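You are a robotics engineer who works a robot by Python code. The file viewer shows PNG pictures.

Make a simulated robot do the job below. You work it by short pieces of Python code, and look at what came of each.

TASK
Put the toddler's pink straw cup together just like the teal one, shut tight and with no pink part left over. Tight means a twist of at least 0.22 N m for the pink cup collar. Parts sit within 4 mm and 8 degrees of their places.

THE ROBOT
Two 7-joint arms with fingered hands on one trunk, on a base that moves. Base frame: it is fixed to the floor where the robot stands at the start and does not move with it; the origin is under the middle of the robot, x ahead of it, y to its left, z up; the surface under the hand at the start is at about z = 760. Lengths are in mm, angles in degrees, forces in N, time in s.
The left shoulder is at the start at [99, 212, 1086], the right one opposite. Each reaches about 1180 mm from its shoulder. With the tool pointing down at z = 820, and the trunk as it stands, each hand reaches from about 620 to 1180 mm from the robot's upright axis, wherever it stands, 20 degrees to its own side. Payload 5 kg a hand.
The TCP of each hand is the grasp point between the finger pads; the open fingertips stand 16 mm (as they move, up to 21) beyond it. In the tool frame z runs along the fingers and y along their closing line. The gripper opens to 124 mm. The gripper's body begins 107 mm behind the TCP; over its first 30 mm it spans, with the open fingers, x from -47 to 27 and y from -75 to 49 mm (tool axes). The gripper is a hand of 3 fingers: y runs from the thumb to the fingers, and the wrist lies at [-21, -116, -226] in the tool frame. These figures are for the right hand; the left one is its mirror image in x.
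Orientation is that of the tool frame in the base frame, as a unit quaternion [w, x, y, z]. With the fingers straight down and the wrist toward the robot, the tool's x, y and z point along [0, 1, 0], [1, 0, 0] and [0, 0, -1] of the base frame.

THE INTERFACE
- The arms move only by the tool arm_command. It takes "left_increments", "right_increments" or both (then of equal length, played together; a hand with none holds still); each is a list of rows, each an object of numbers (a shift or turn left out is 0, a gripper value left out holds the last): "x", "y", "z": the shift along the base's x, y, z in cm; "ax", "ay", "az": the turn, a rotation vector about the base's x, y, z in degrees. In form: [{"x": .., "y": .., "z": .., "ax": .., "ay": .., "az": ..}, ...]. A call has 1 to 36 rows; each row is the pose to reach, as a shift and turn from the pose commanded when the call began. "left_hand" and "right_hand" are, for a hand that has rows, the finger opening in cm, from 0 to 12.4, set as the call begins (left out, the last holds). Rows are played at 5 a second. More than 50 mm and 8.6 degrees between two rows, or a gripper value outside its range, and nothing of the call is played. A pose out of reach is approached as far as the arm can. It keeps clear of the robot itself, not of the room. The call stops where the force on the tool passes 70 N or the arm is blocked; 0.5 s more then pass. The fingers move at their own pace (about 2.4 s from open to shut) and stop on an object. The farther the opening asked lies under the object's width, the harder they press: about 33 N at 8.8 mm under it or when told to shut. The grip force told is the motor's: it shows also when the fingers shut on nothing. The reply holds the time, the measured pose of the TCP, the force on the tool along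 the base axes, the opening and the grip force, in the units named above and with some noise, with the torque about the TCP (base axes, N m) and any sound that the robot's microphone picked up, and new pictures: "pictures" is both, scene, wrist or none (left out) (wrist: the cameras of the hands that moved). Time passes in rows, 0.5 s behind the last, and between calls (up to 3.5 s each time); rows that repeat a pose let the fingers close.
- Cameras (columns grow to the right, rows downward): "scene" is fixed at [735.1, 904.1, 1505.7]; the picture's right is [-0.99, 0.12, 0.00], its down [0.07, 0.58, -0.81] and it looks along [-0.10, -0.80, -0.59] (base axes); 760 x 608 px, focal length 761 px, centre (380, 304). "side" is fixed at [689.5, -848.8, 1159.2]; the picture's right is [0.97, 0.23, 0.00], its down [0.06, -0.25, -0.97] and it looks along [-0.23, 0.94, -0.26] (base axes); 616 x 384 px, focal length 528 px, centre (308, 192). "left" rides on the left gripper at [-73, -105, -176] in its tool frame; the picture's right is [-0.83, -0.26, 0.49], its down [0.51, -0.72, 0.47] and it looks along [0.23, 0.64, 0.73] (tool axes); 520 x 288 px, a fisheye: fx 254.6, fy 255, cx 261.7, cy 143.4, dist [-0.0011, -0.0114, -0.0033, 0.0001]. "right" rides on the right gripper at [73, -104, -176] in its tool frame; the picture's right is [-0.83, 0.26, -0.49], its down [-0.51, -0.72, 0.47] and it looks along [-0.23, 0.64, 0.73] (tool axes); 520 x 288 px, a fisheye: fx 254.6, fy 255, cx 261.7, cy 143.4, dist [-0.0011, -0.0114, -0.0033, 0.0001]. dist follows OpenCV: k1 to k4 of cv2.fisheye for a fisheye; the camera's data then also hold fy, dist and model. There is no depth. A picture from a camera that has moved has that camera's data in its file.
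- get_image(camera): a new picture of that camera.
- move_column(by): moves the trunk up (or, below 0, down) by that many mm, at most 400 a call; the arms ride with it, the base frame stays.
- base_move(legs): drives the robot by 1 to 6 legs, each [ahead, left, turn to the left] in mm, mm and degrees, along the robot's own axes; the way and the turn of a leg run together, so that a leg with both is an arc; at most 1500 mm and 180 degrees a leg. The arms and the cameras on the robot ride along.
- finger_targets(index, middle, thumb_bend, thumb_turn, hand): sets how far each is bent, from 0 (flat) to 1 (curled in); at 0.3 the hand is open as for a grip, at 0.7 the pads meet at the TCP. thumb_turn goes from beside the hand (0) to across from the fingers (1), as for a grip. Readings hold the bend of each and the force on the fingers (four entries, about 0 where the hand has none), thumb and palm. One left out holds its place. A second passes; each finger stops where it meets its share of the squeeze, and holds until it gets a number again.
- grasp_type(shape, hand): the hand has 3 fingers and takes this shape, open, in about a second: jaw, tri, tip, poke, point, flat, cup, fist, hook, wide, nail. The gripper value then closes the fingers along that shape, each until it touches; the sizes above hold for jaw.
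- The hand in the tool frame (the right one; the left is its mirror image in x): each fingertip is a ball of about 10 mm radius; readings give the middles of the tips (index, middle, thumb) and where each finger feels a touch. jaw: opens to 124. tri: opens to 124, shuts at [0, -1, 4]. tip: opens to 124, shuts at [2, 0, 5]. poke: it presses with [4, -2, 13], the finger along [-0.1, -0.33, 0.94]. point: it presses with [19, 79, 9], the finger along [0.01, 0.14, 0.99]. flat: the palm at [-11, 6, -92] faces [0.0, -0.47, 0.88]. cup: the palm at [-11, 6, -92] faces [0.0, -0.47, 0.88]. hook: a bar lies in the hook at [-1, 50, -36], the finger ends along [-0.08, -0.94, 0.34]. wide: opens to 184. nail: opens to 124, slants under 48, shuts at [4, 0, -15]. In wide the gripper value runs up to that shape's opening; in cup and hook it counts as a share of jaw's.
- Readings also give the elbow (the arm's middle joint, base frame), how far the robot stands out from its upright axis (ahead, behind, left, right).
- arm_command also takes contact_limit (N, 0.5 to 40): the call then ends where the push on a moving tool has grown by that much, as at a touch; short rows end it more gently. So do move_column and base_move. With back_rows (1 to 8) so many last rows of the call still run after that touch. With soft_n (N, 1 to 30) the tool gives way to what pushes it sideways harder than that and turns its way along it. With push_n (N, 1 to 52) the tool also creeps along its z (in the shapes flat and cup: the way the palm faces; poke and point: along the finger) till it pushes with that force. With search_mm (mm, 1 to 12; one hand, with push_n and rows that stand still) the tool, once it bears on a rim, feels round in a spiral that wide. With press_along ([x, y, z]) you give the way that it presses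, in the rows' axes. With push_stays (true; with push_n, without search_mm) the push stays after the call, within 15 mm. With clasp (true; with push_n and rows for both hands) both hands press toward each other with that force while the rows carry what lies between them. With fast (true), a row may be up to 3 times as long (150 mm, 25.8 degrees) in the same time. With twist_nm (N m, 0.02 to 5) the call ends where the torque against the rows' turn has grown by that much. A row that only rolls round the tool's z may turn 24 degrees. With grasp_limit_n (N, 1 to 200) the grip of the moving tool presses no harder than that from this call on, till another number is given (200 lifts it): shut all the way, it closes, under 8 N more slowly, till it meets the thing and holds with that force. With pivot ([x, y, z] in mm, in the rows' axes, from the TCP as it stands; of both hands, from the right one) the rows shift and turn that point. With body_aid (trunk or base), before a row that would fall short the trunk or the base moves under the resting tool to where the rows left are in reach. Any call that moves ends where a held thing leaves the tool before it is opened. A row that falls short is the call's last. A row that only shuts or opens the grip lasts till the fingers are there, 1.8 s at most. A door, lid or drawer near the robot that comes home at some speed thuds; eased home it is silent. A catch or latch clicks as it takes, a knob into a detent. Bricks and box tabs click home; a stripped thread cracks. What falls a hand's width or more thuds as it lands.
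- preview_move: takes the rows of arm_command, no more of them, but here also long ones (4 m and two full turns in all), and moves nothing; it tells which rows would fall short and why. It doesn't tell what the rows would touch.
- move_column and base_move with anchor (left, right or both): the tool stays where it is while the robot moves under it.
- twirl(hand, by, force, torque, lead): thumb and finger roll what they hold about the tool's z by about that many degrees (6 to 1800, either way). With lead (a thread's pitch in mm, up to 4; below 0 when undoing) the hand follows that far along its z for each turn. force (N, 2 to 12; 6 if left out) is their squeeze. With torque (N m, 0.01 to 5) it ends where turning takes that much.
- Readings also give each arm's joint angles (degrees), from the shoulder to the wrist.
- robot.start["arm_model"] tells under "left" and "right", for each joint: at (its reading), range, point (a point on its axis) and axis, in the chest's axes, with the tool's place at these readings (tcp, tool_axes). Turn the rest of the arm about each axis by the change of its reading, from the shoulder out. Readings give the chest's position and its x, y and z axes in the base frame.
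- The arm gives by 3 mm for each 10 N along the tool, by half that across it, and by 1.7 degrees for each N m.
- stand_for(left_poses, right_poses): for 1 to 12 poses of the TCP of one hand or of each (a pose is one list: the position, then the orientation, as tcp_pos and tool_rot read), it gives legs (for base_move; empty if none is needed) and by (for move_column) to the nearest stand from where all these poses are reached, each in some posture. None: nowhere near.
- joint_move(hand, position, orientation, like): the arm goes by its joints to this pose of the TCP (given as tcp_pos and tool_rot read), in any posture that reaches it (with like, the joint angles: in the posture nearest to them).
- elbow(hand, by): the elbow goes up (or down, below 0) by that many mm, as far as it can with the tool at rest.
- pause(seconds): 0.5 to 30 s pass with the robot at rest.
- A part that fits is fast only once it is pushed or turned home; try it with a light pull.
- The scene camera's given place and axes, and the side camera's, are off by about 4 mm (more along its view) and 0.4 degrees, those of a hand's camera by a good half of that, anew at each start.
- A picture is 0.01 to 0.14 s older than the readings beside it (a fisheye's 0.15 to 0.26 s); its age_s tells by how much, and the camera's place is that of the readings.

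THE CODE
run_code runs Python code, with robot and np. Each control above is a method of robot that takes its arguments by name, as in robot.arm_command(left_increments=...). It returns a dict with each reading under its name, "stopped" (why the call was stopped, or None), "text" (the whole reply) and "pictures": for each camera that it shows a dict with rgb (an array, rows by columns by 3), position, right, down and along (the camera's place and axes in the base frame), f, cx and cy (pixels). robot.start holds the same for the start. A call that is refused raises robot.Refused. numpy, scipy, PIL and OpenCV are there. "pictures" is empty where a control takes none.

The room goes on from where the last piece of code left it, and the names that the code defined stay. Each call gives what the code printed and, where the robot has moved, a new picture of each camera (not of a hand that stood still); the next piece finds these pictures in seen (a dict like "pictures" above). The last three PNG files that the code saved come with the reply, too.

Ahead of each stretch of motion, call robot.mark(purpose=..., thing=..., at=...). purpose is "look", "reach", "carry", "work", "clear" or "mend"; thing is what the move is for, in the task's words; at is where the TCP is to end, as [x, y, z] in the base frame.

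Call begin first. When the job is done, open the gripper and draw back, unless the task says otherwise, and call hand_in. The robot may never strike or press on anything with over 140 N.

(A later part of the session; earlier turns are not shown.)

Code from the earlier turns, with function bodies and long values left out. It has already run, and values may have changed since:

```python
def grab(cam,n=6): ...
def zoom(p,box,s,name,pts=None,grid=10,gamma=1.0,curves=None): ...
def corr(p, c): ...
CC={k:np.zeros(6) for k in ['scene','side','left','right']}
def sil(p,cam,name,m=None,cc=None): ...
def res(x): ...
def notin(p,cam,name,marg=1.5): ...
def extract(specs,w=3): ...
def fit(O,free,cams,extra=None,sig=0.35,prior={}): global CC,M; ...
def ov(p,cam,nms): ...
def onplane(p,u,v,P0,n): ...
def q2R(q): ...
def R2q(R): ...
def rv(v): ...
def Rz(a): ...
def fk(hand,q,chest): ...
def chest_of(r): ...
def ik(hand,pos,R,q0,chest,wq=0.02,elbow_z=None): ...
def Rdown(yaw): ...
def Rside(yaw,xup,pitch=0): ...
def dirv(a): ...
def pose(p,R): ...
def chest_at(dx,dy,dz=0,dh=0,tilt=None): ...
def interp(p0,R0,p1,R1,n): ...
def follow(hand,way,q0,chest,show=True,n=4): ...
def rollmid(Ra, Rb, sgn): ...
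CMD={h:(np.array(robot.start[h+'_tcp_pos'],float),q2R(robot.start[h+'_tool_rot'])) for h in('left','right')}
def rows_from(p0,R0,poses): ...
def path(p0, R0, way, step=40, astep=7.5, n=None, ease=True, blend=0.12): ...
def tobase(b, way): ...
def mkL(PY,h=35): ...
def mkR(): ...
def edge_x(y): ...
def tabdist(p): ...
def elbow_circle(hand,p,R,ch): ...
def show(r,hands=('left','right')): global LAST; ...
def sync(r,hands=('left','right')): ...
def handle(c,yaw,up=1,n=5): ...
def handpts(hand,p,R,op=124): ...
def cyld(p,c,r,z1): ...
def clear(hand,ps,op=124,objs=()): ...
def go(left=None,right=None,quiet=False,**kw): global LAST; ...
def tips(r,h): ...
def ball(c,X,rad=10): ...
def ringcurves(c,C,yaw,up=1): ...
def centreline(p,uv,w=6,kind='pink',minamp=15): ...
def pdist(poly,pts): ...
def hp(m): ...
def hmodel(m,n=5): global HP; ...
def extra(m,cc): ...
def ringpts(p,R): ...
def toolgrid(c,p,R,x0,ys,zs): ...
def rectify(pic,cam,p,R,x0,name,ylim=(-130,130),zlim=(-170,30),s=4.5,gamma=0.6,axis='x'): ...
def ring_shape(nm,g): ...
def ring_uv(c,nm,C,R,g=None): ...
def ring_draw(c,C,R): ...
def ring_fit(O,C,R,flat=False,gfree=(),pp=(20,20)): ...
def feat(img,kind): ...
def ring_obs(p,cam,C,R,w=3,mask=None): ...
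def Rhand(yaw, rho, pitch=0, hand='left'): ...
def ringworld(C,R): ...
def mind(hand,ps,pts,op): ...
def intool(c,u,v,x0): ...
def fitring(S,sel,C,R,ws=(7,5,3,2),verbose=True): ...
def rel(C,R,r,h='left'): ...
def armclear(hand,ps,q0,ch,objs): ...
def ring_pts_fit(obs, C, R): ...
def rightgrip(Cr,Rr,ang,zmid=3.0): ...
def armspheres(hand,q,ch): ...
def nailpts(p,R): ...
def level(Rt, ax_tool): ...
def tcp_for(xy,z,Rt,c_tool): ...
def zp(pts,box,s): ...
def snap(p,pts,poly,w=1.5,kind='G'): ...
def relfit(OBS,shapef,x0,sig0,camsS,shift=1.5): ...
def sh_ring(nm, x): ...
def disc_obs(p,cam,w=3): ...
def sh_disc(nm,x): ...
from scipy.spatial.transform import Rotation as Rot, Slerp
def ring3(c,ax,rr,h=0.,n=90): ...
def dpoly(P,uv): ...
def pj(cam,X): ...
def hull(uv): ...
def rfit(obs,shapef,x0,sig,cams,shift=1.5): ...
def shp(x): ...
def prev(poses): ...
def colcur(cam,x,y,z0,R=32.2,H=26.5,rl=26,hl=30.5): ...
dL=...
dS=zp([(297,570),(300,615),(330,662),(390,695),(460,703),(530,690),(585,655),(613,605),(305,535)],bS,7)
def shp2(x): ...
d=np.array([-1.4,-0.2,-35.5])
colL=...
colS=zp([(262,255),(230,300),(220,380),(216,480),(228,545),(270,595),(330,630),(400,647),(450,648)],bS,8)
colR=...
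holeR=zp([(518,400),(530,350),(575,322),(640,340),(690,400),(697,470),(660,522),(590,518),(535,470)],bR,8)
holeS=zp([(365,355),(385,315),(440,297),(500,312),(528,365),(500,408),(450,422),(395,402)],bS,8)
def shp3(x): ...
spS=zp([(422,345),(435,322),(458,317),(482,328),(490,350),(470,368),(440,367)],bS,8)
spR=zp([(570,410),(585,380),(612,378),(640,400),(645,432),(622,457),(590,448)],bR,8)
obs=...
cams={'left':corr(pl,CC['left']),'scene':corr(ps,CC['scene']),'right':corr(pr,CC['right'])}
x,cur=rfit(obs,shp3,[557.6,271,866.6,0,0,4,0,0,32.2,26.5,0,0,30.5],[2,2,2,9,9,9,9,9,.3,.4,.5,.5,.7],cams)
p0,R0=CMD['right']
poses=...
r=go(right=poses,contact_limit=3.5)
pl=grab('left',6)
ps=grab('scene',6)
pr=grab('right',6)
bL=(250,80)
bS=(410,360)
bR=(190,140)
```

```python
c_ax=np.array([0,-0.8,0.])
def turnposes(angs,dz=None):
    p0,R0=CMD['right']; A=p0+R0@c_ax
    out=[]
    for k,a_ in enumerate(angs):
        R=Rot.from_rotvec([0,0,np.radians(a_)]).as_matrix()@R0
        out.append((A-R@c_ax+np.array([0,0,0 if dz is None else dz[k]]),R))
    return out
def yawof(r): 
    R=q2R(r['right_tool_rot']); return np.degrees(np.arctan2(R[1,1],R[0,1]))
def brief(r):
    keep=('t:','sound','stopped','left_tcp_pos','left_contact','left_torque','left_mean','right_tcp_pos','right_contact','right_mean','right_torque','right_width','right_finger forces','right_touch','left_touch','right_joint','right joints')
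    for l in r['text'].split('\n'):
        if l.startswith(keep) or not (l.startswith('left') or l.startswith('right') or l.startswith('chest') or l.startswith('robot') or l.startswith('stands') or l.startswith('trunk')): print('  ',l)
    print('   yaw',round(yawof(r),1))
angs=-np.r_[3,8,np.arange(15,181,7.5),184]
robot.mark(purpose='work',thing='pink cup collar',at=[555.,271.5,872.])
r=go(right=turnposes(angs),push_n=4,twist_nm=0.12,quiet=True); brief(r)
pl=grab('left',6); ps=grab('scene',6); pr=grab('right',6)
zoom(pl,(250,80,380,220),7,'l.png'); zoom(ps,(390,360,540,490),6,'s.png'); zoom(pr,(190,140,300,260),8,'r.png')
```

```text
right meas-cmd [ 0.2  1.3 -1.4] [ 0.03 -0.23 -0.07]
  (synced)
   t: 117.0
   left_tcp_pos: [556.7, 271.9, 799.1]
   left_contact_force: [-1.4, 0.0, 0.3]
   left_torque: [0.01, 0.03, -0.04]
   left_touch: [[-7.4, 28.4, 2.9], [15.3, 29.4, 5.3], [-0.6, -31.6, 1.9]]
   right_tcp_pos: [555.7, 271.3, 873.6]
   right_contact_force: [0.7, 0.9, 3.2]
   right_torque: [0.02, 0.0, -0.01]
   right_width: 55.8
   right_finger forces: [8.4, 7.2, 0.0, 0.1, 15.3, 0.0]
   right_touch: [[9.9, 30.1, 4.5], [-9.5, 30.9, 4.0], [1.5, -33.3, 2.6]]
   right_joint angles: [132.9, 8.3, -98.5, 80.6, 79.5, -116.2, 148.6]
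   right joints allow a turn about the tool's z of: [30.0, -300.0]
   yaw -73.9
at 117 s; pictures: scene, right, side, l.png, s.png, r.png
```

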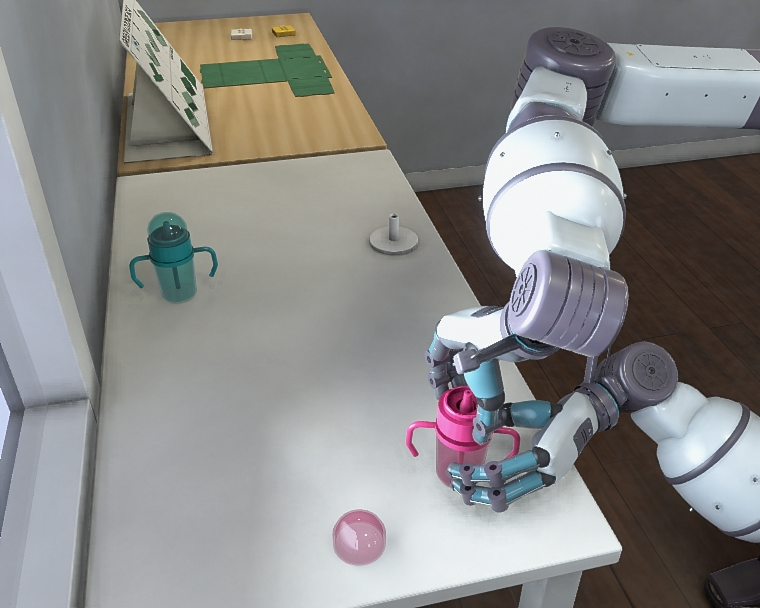

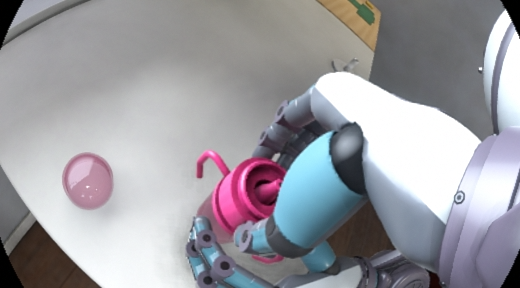

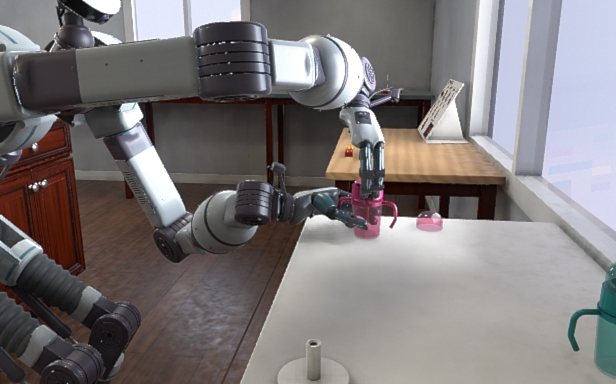

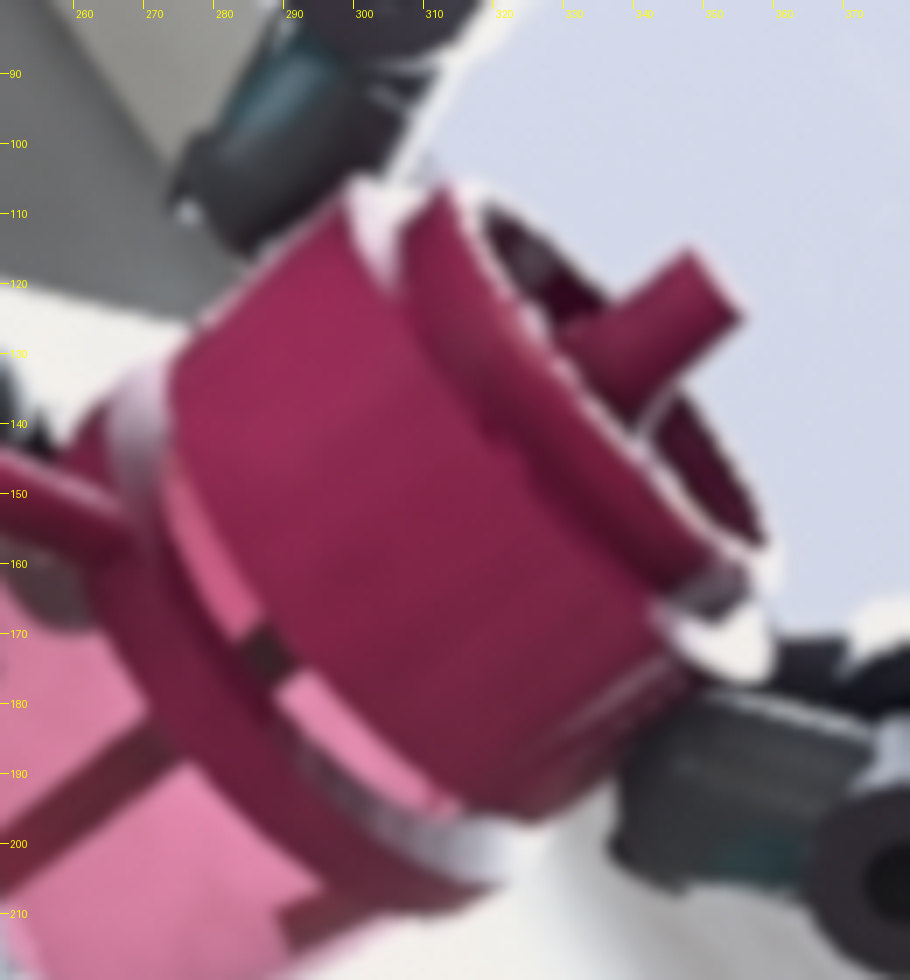

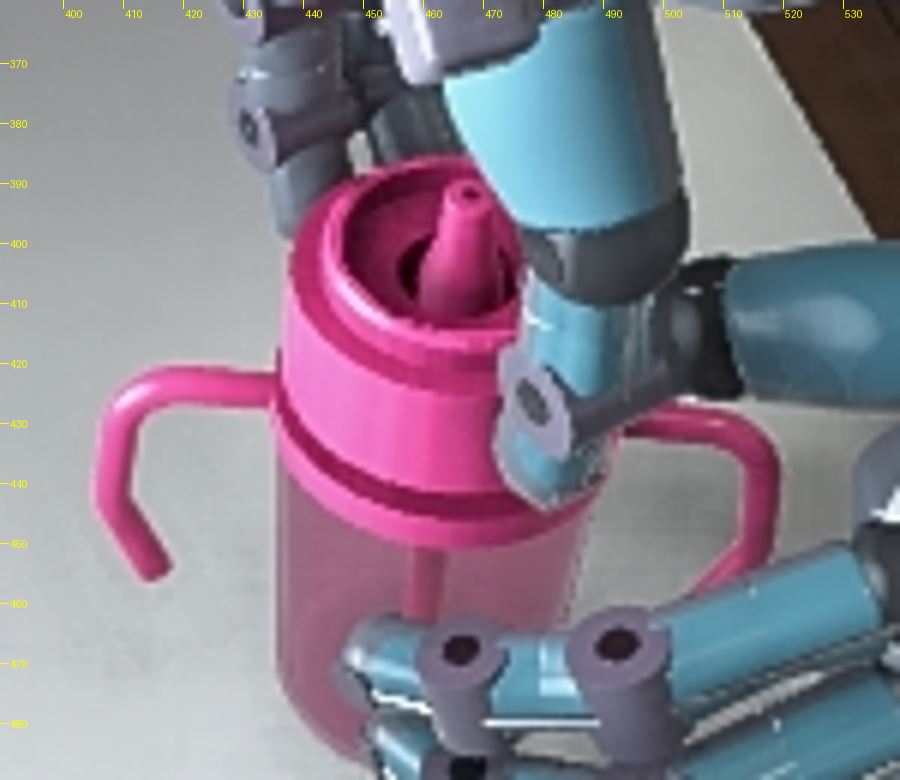

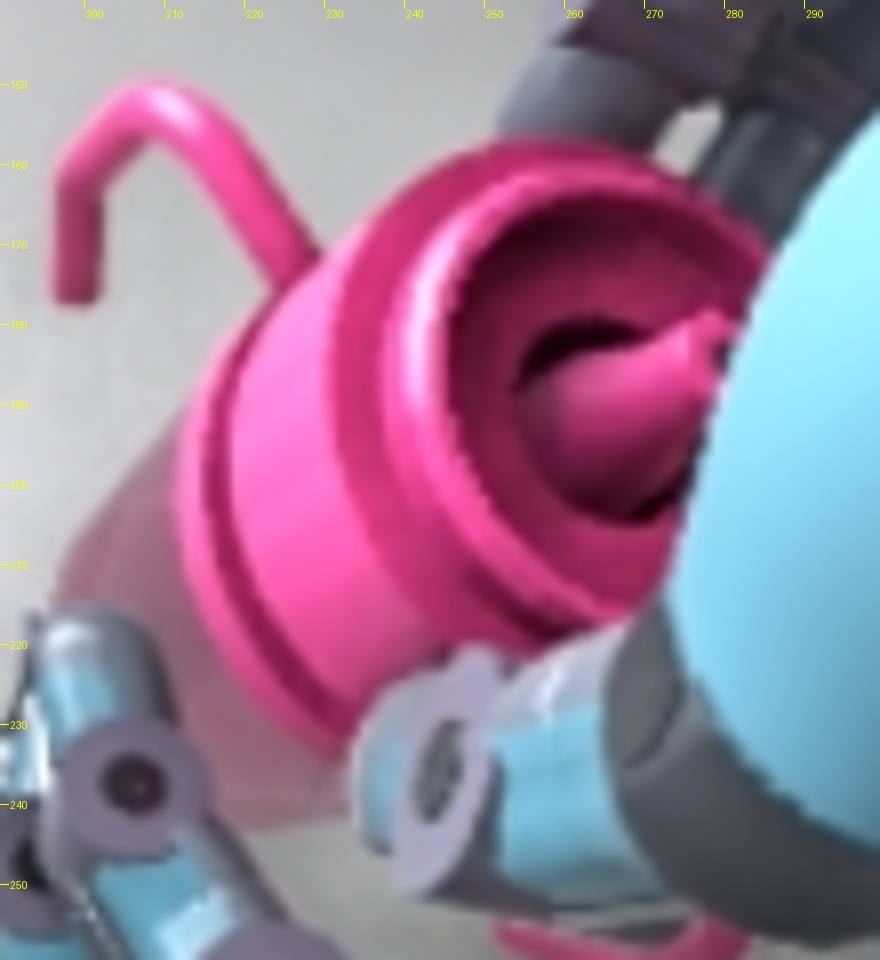

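```python
def back(total,dz=0.):
    p0,R0=CMD['right']
    n=int(np.ceil(total/17))+2
    s=np.linspace(0,1,n+1)[1:]
    v=np.minimum(1,np.minimum((np.arange(n)+0.6)/2.5,(n-np.arange(n)-0.4)/2.5)); s=np.cumsum(v)/v.sum()
    poses=[(p0,R0)]+[(p0,Rot.from_rotvec([0,0,np.radians(total*k)]).as_matrix()@R0) for k in s]
    return go(right=poses,right_hand=7.2,quiet=True)
r=back(184); brief(r)
print([l for l in r['text'].split('\n') if 'stopped' in l])
pl=grab('left',4); ps=grab('scene',4)
zoom(pl,(250,80,380,220),7,'l.png'); zoom(ps,(390,360,540,490),6,'s.png')
```

```text
right meas-cmd [-0.3  0.1 -0.4] [ 0.27 -0.19  0.3 ]
   t: 121.3
   left_tcp_pos: [558.6, 272.0, 800.5]
   left_contact_force: [0.3, -0.2, -0.2]
   left_torque: [0.02, 0.02, 0.0]
   left_touch: [[-7.6, 29.1, 3.3], [14.5, 28.7, 6.0], [-1.3, -31.6, 2.2]]
   right_tcp_pos: [555.4, 271.4, 873.2]
   right_contact_force: [0.5, -0.4, 0.2]
   right_torque: [-0.02, -0.04, 0.0]
   right_width: 72.3
   right_finger forces: [0.1, 0.0, 0.1, 0.0, 0.0, 0.0]
   right_joint angles: [122.0, 26.2, -82.2, 79.7, 114.6, -71.7, -54.0]
   right joints allow a turn about the tool's z of: [230.0, -120.0]
   yaw 110.4
[]
at 121 s; pictures: scene, right, side, l.png, s.png
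```

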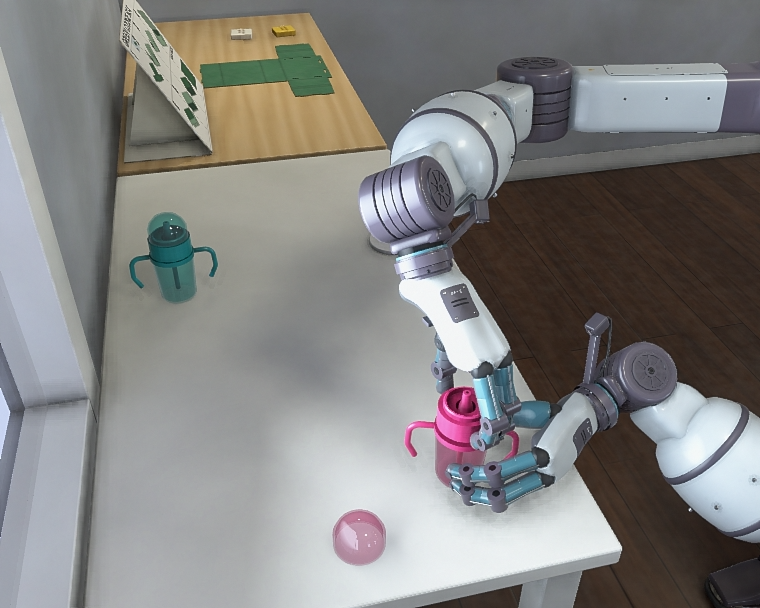

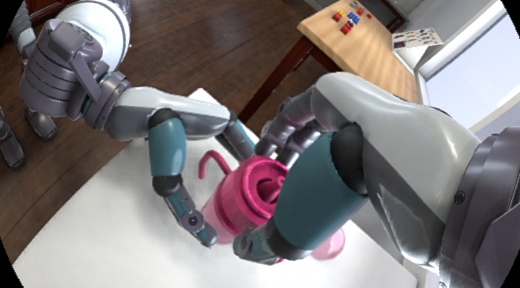

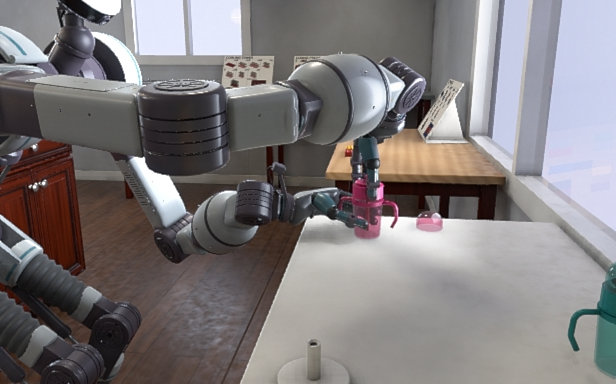

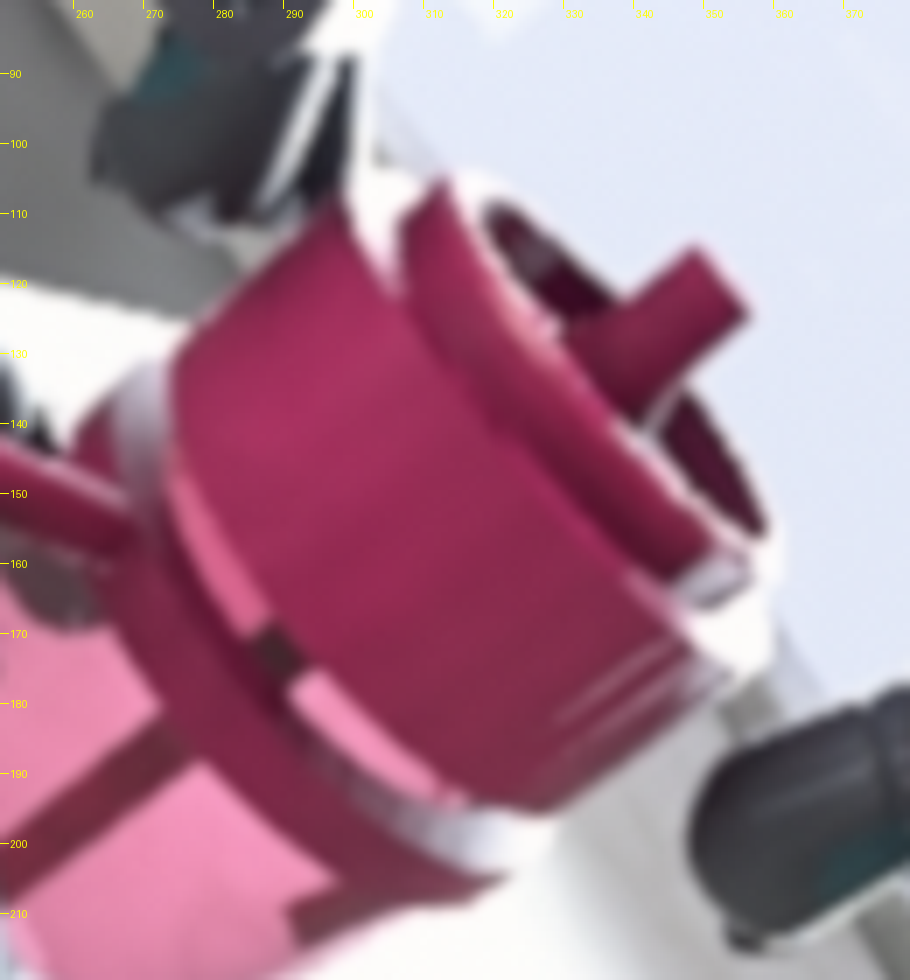

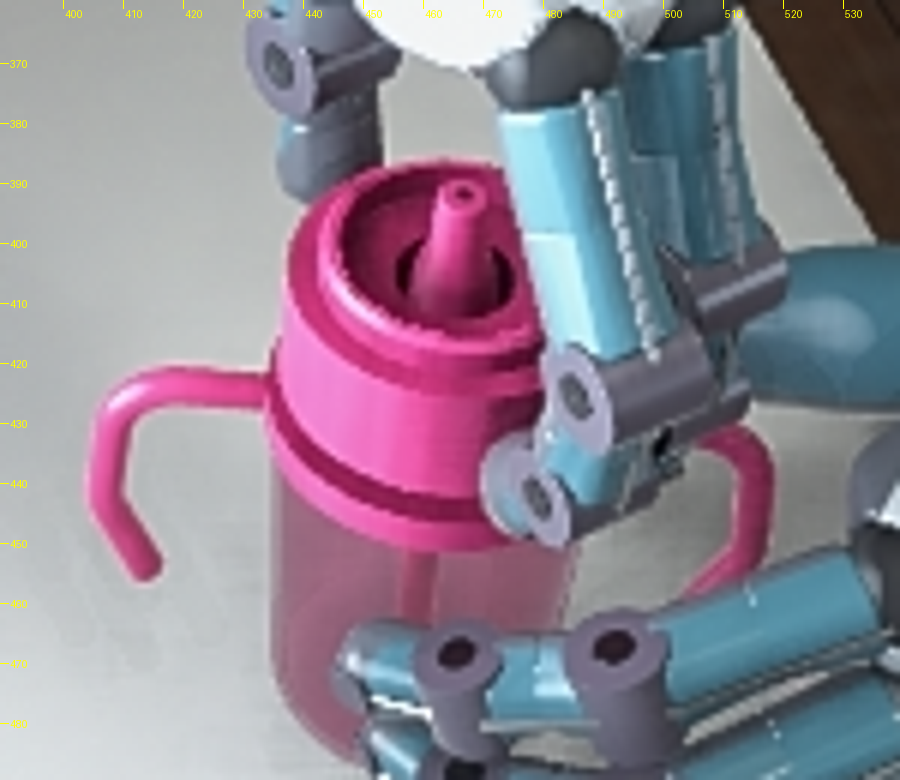

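```python
def stroke(total,shift=(0,0,0),tw=0.12,step=7.5,pn=3,nstill=3,**kw):
    p0,R0=CMD['right']; CMD['right']=(p0,R0)
    angs=np.r_[np.zeros(nstill),step*0.4,step*1.1,np.arange(2*step,total-2,step),total]
    poses=[(p+np.array(shift),R) for p,R in turnposes(-angs)]
    return go(right=poses,right_hand=0,push_n=pn,twist_nm=tw,quiet=True,**kw)
r=stroke(184,shift=(1.0,0.3,0)); brief(r)
pl=grab('left',4); ps=grab('scene',4)
zoom(pl,(250,80,380,220),7,'l.png'); zoom(ps,(390,360,540,490),6,'s.png')
```

```text
right meas-cmd [-0.4 -0.9 -4.8] [0.23 0.03 0.45]
  (synced)
   t: 127.4
   left_tcp_pos: [558.6, 271.9, 800.3]
   left_contact_force: [-0.4, -1.2, -1.0]
   left_torque: [0.01, 0.04, -0.04]
   left_touch: [[-8.0, 28.9, 3.2], [15.0, 28.5, 5.2], [0.1, -32.7, 1.9]]
   right_tcp_pos: [556.8, 269.2, 868.8]
   right_contact_force: [-1.3, 2.0, 1.2]
   right_torque: [0.01, 0.0, 0.04]
   right_width: 56.9
   right_finger forces: [6.8, 6.8, 0.1, 0.0, 14.7, 0.0]
   right_touch: [[11.1, 29.6, 4.5], [-10.6, 30.6, 4.2], [-0.8, -32.4, 3.3]]
   right_joint angles: [132.5, 8.6, -98.0, 80.6, 78.8, -116.2, 148.1]
   right joints allow a turn about the tool's z of: [30.0, -300.0]
   yaw -73.4
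at 127 s; pictures: scene, right, side, l.png, s.png
```

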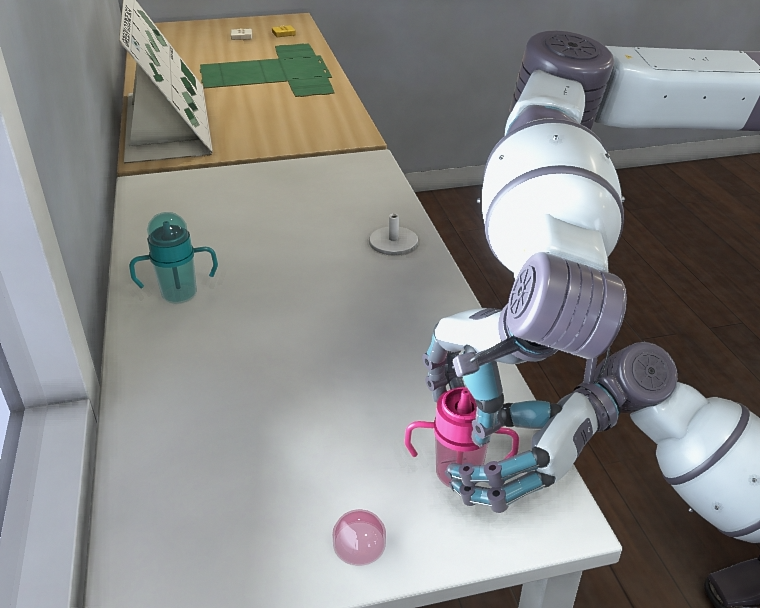

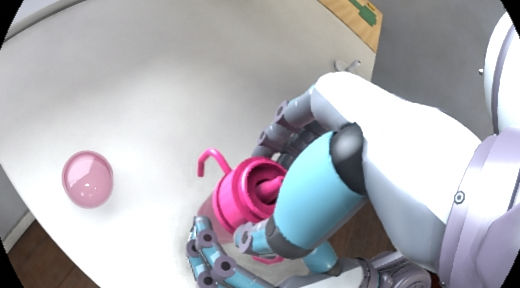

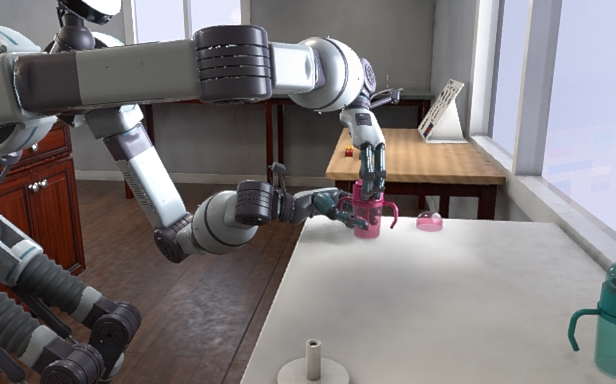

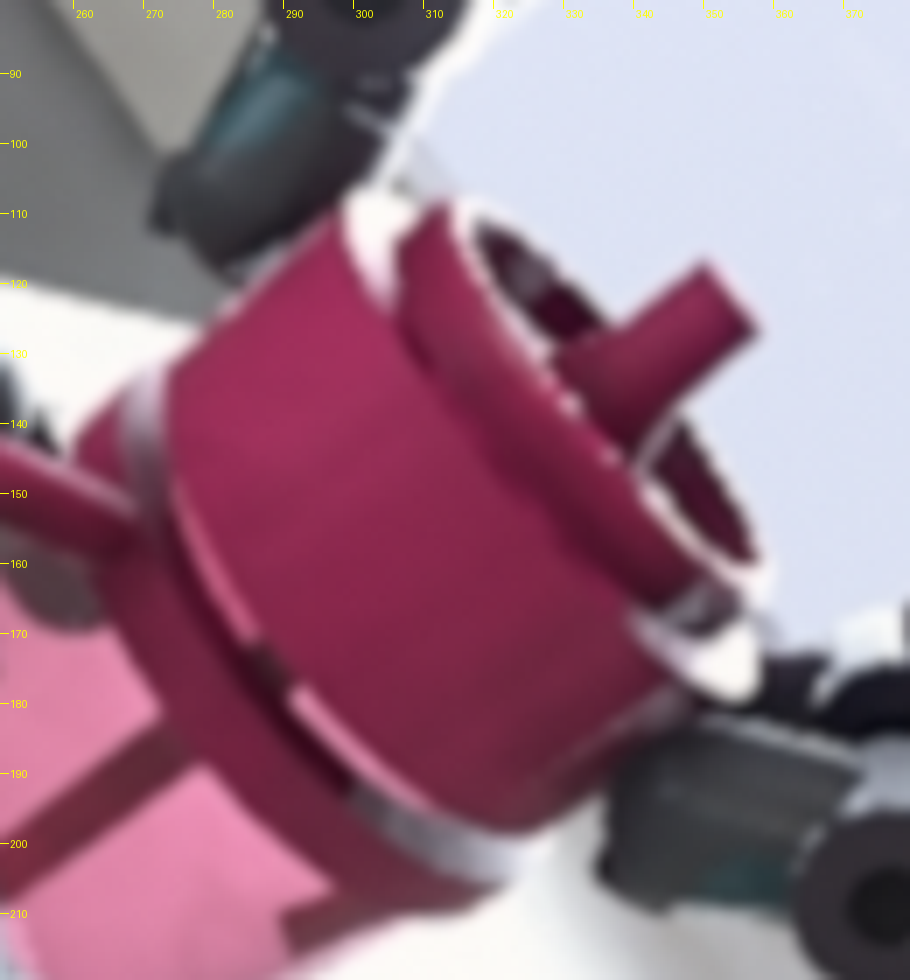

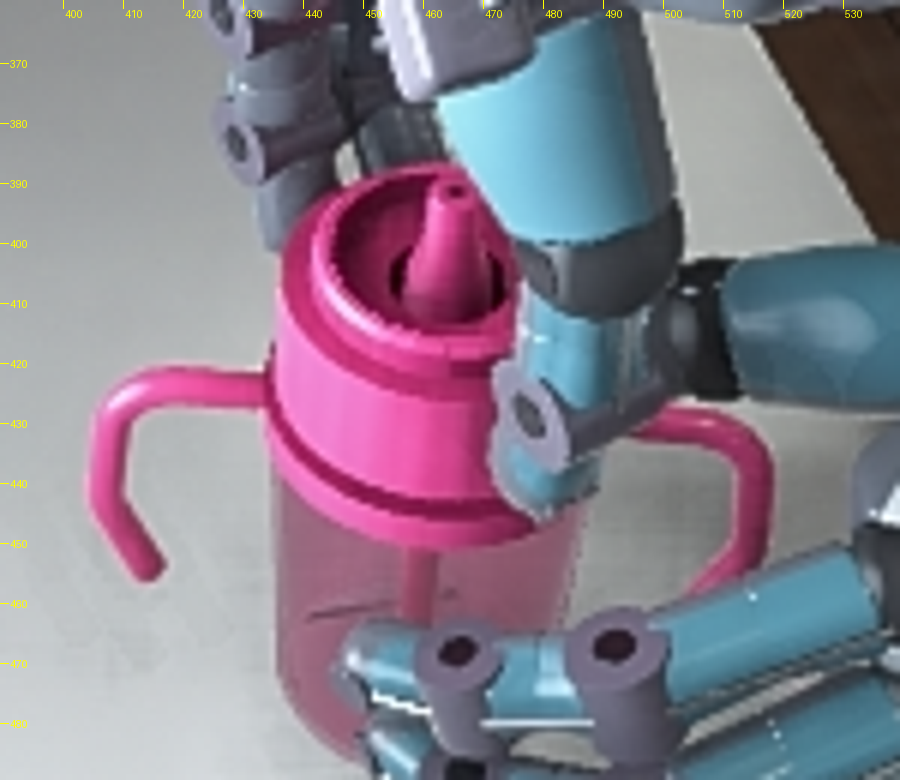

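```python
def back(total,d=(0,0,0)):
    p0,R0=CMD['right']; d=np.array(d,float)
    n=int(np.ceil(total/17))+2
    v=np.minimum(1,np.minimum((np.arange(n)+0.6)/2.5,(n-np.arange(n)-0.4)/2.5)); s=np.cumsum(v)/v.sum()
    poses=[(p0,R0)]+[(p0+d*min(1,3*k),Rot.from_rotvec([0,0,np.radians(total*k)]).as_matrix()@R0) for k in s]
    return go(right=poses,right_hand=7.2,quiet=True)
r=back(184,d=(0,0,0)); brief(r)
m=np.array(r['right_tcp_pos']); sh=np.array([556.3,271.8,870.5])-m; print(sh)
sh=np.clip(sh,-2.5,2.5)
r=stroke(184,shift=sh,tw=0.14,step=6.0); brief(r)
pl=grab('left',4); ps=grab('scene',4)
zoom(pl,(250,80,380,220),7,'l.png'); zoom(ps,(390,360,540,490),6,'s.png')
```

```text
right meas-cmd [ 0.2 -0.1  0.5] [ 0.18 -0.31 -0.27]
   t: 131.8
   left_tcp_pos: [558.8, 272.0, 800.6]
   left_contact_force: [0.9, -0.5, 0.1]
   left_torque: [-0.01, 0.01, 0.02]
   left_touch: [[-8.4, 29.0, 4.3], [13.7, 29.7, 4.6], [-0.2, -31.0, 2.2]]
   right_tcp_pos: [557.0, 269.1, 869.3]
   right_contact_force: [-0.4, 0.2, -0.1]
   right_torque: [-0.03, -0.02, 0.0]
   right_width: 71.5
   right_finger forces: [0.1, 0.0, 0.1, 0.1, 0.0, 0.1]
   right_joint angles: [122.0, 26.2, -82.4, 79.5, 114.5, -71.7, -54.1]
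   right joints allow a turn about the tool's z of: [230.0, -120.0]
   yaw 110.3
[-0.7  2.7  1.2]
right meas-cmd [-0.  -0.5 -3.4] [ 0.21  0.15 -0.45]
  (synced)
   t: 139.2
   left_tcp_pos: [558.6, 271.9, 800.2]
   left_contact_force: [-0.6, -0.2, -3.9]
   left_torque: [0.03, 0.05, -0.06]
   left_touch: [[-7.6, 29.3, 2.9], [13.6, 29.0, 5.0], [-0.2, -31.4, 1.6]]
   right_tcp_pos: [556.6, 269.7, 866.6]
   right_contact_force: [0.4, -0.5, 3.1]
   right_torque: [-0.05, -0.02, 0.02]
   right_width: 56.5
   right_finger forces: [8.0, 7.4, 0.1, 0.0, 15.2, 0.0]
   right_touch: [[11.4, 31.0, 5.7], [-10.6, 30.2, 4.6], [-0.2, -32.8, 3.8]]
   right_joint angles: [132.4, 8.5, -97.9, 80.5, 79.0, -116.3, 148.5]
   right joints allow a turn about the tool's z of: [30.0, -300.0]
   yaw -73.9
at 139 s; pictures: scene, side, l.png, s.png
```

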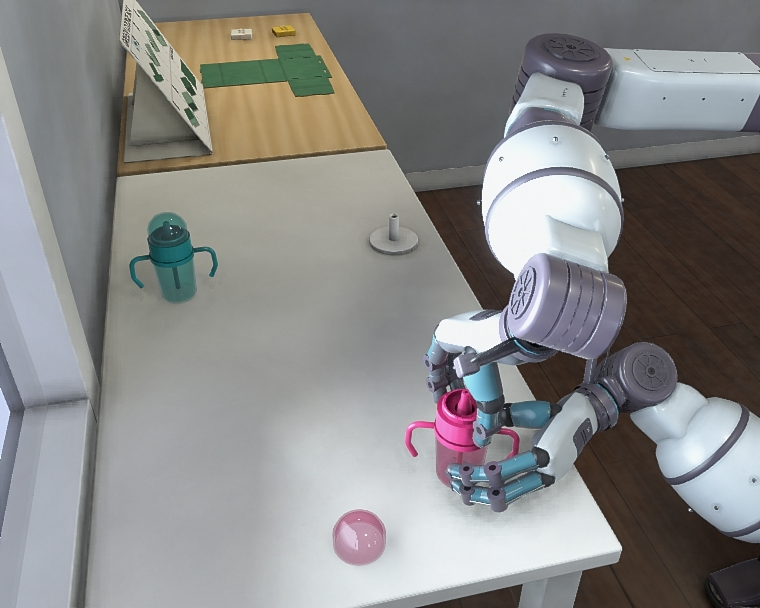

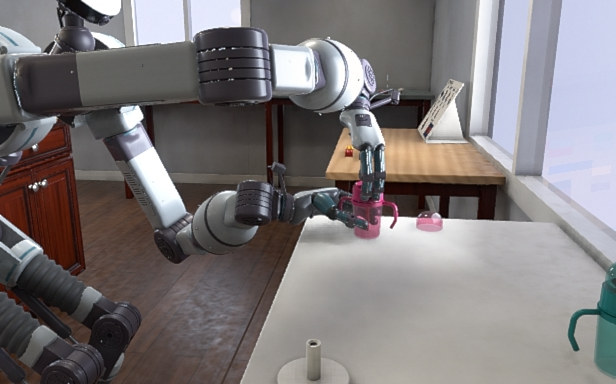

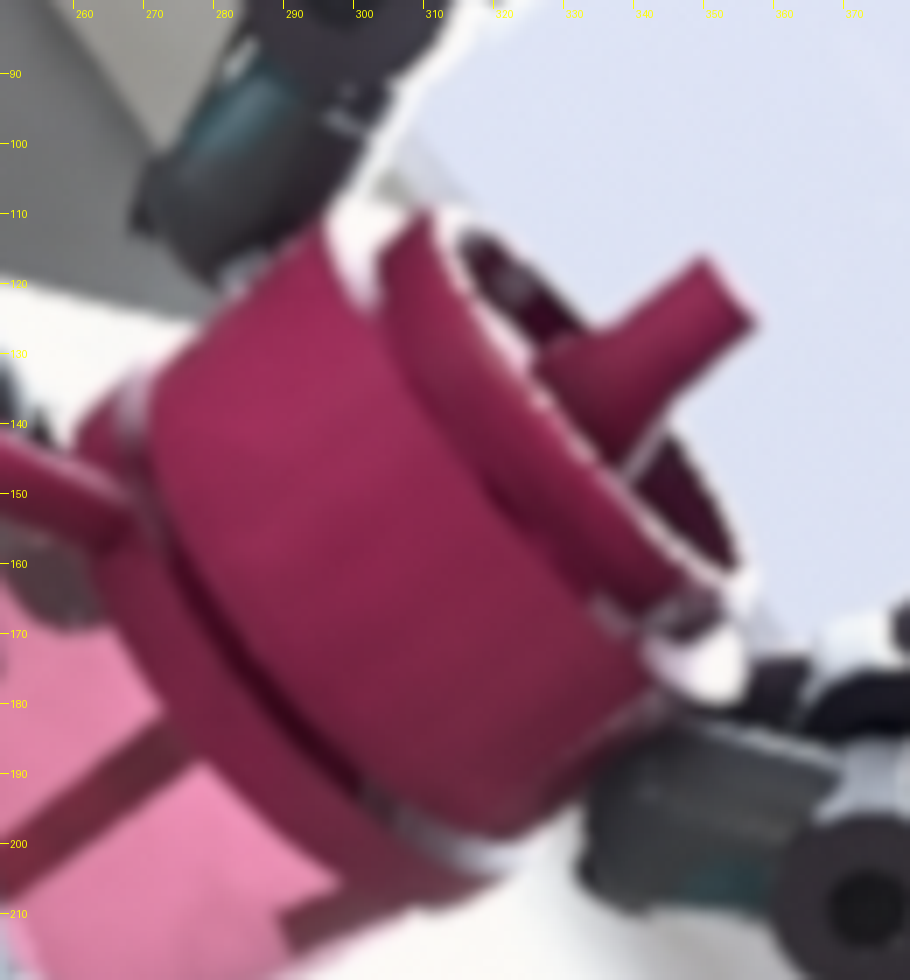

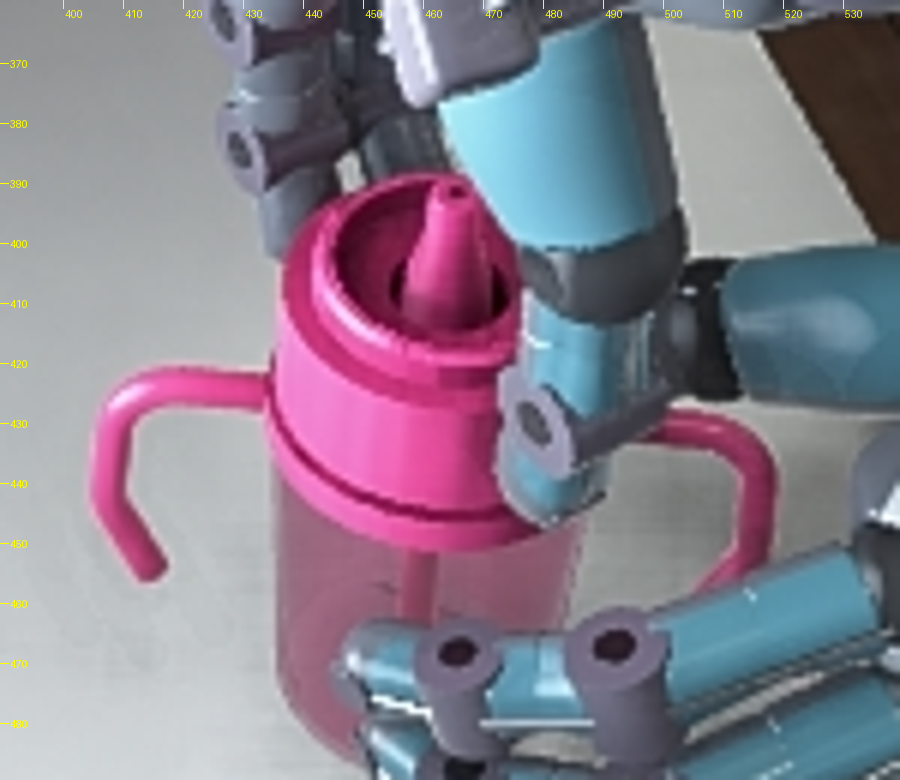

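```python
r=back(184,d=(0,1.5,1.5)); brief(r)
m=np.array(r['right_tcp_pos']); sh=np.array([556.5,271.6,868.3])-m; print(sh)
sh=np.clip(sh,-2.5,2.5)
r=stroke(160,shift=sh,tw=0.16,step=5.0); brief(r)
pl=grab('left',4); ps=grab('scene',4)
zoom(pl,(250,80,380,220),7,'l.png'); zoom(ps,(390,360,540,490),6,'s.png')
```

```text
right meas-cmd [-0.2  0.7  0.5] [0.45 0.09 0.18]
   t: 143.4
   left_tcp_pos: [558.8, 272.1, 800.4]
   left_contact_force: [-0.4, -0.3, -0.7]
   left_torque: [-0.02, -0.01, 0.01]
   left_touch: [[-7.9, 29.3, 3.1], [14.5, 28.9, 6.0], [-0.1, -30.6, 1.7]]
   right_tcp_pos: [556.4, 271.9, 868.6]
   right_contact_force: [-0.4, 0.5, 0.3]
   right_torque: [-0.02, 0.0, 0.02]
   right_width: 72.2
   right_finger forces: [0.0, 0.0, 0.0, 0.0, 0.0, 0.0]
   right_joint angles: [121.5, 25.8, -82.0, 79.3, 114.3, -71.8, -54.2]
   right joints allow a turn about the tool's z of: [230.0, -120.0]
   yaw 110.3
[ 0.1 -0.3 -0.3]
right meas-cmd [-0.7  1.5 -3. ] [-0.58 -0.41 -0.11]
  (synced)
   t: 152.1
   left_tcp_pos: [558.7, 272.4, 800.2]
   left_contact_force: [0.0, 0.0, -2.5]
   left_torque: [0.0, 0.05, -0.05]
   left_touch: [[-7.9, 29.1, 2.9], [15.4, 27.5, 4.6], [0.7, -32.1, 3.0]]
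   right_tcp_pos: [556.8, 271.0, 864.8]
   right_contact_force: [-0.8, 0.1, 3.1]
   right_torque: [-0.02, -0.05, 0.06]
   right_width: 56.2
   right_finger forces: [8.3, 6.6, 0.1, 0.0, 15.1, 0.1]
   right_touch: [[11.2, 31.3, 5.2], [-10.8, 30.2, 3.4], [1.7, -33.7, 4.9]]
   right_joint angles: [124.4, 13.4, -87.6, 90.1, 58.9, -116.4, 126.0]
   right joints allow a turn about the tool's z of: [70.0, -280.0]
   yaw -50.0
at 152 s; pictures: scene, right, left, side, l.png, s.png
```

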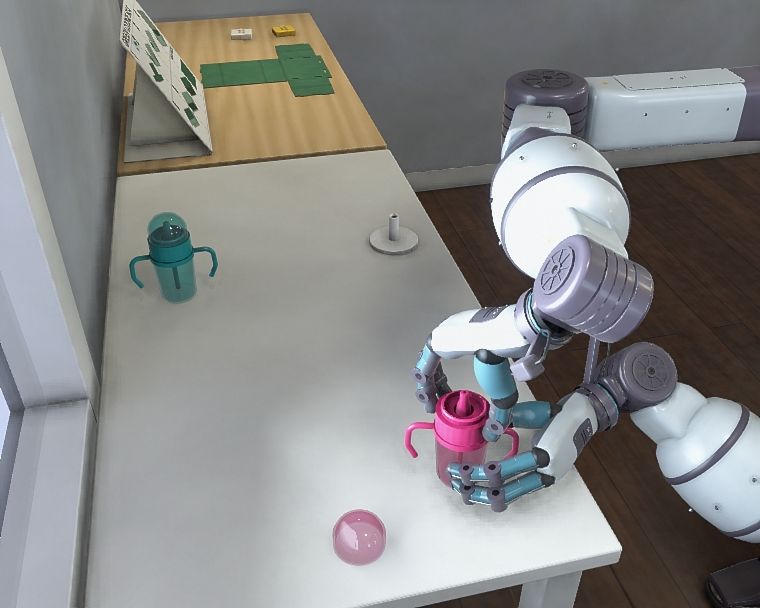

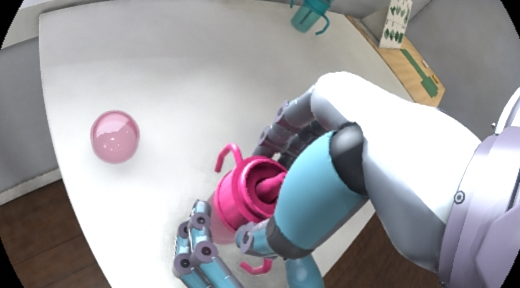

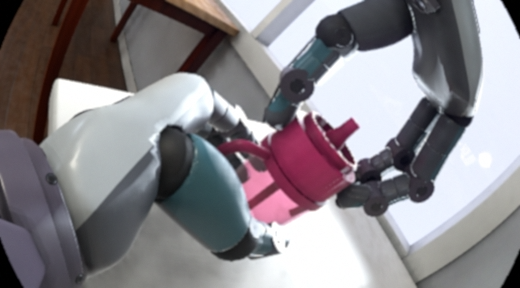

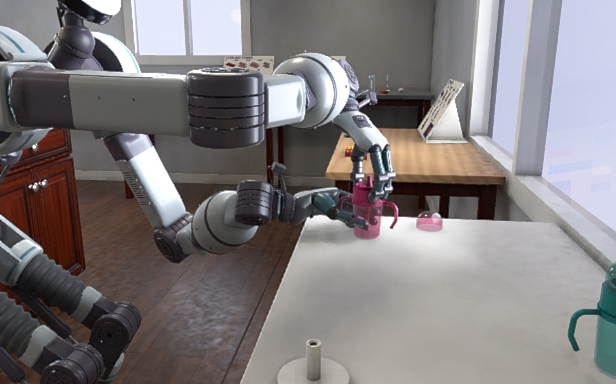

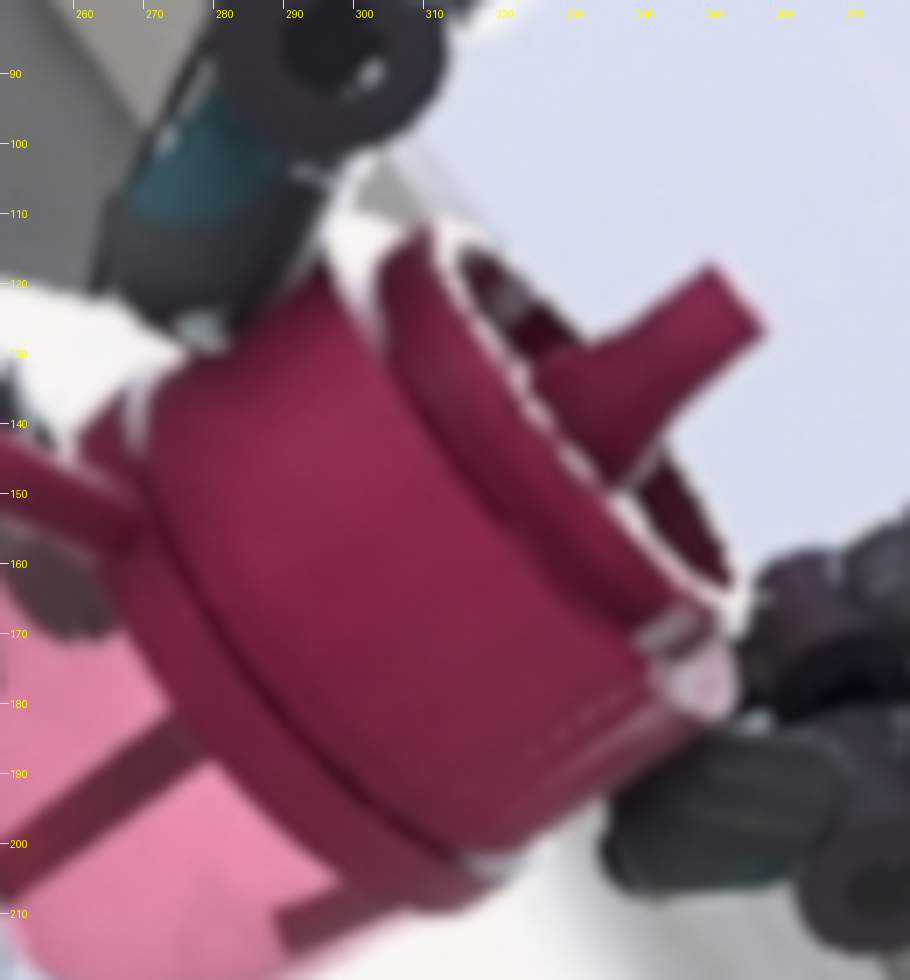

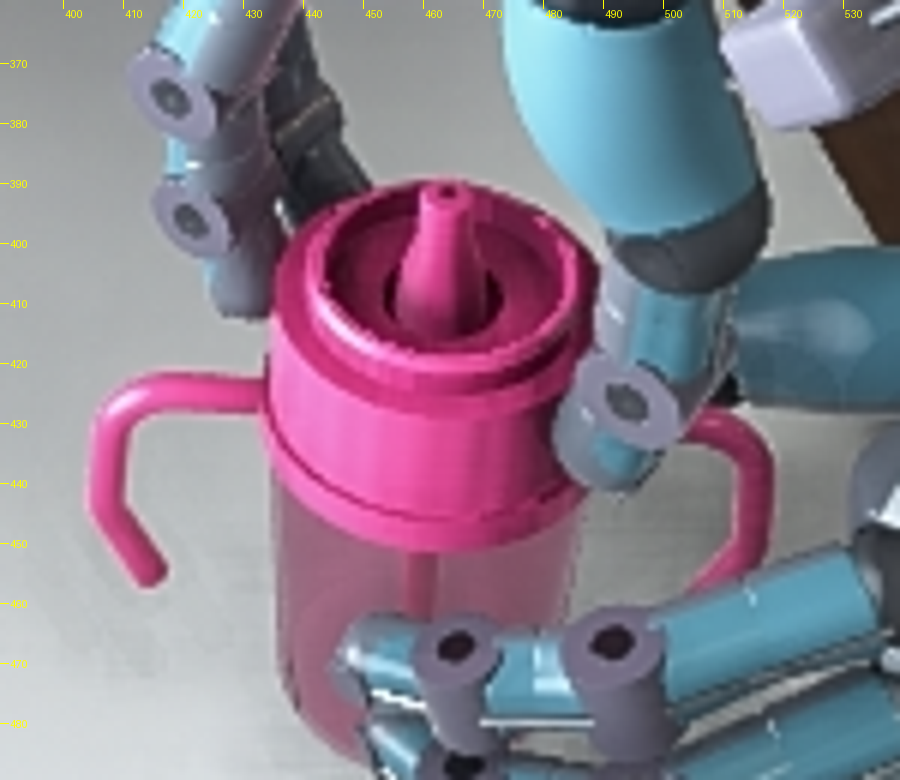

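```python
r=go(right=turnposes(-np.arange(3,46,3.)),push_n=3,twist_nm=0.2,quiet=True); brief(r)
pl=grab('left',4); ps=grab('scene',4)
zoom(pl,(250,80,380,220),7,'l.png'); zoom(ps,(390,360,540,490),6,'s.png')
```

```text
right meas-cmd [ 1.7 -1.4 -0.2] [ 0.13 -0.09 18.57]
  (synced)
   t: 154.8
   left_tcp_pos: [558.7, 271.6, 800.4]
   left_contact_force: [-0.2, -0.6, -0.9]
   left_torque: [0.09, 0.02, -0.16]
   left_touch: [[-8.1, 28.8, 2.6], [14.5, 29.8, 5.5], [0.4, -31.2, 2.7]]
   right_tcp_pos: [557.9, 269.4, 864.6]
   right_contact_force: [-0.2, 0.0, 1.4]
   right_torque: [-0.03, -0.05, 0.17]
   right_width: 56.3
   right_finger forces: [7.9, 6.5, 0.1, 0.0, 15.2, 0.0]
   right_touch: [[11.8, 29.7, 4.6], [-10.5, 29.6, 4.7], [0.1, -32.7, 3.0]]
   right_joint angles: [133.1, 7.7, -99.6, 79.2, 81.0, -115.9, 150.6]
   right joints allow a turn about the tool's z of: [30.0, -310.0]
   stopped in row 10 (right hand): the torque grew by the amount asked; the commanded pose is now the measured one
   yaw -76.4
at 155 s; pictures: scene, right, side, l.png, s.png
```

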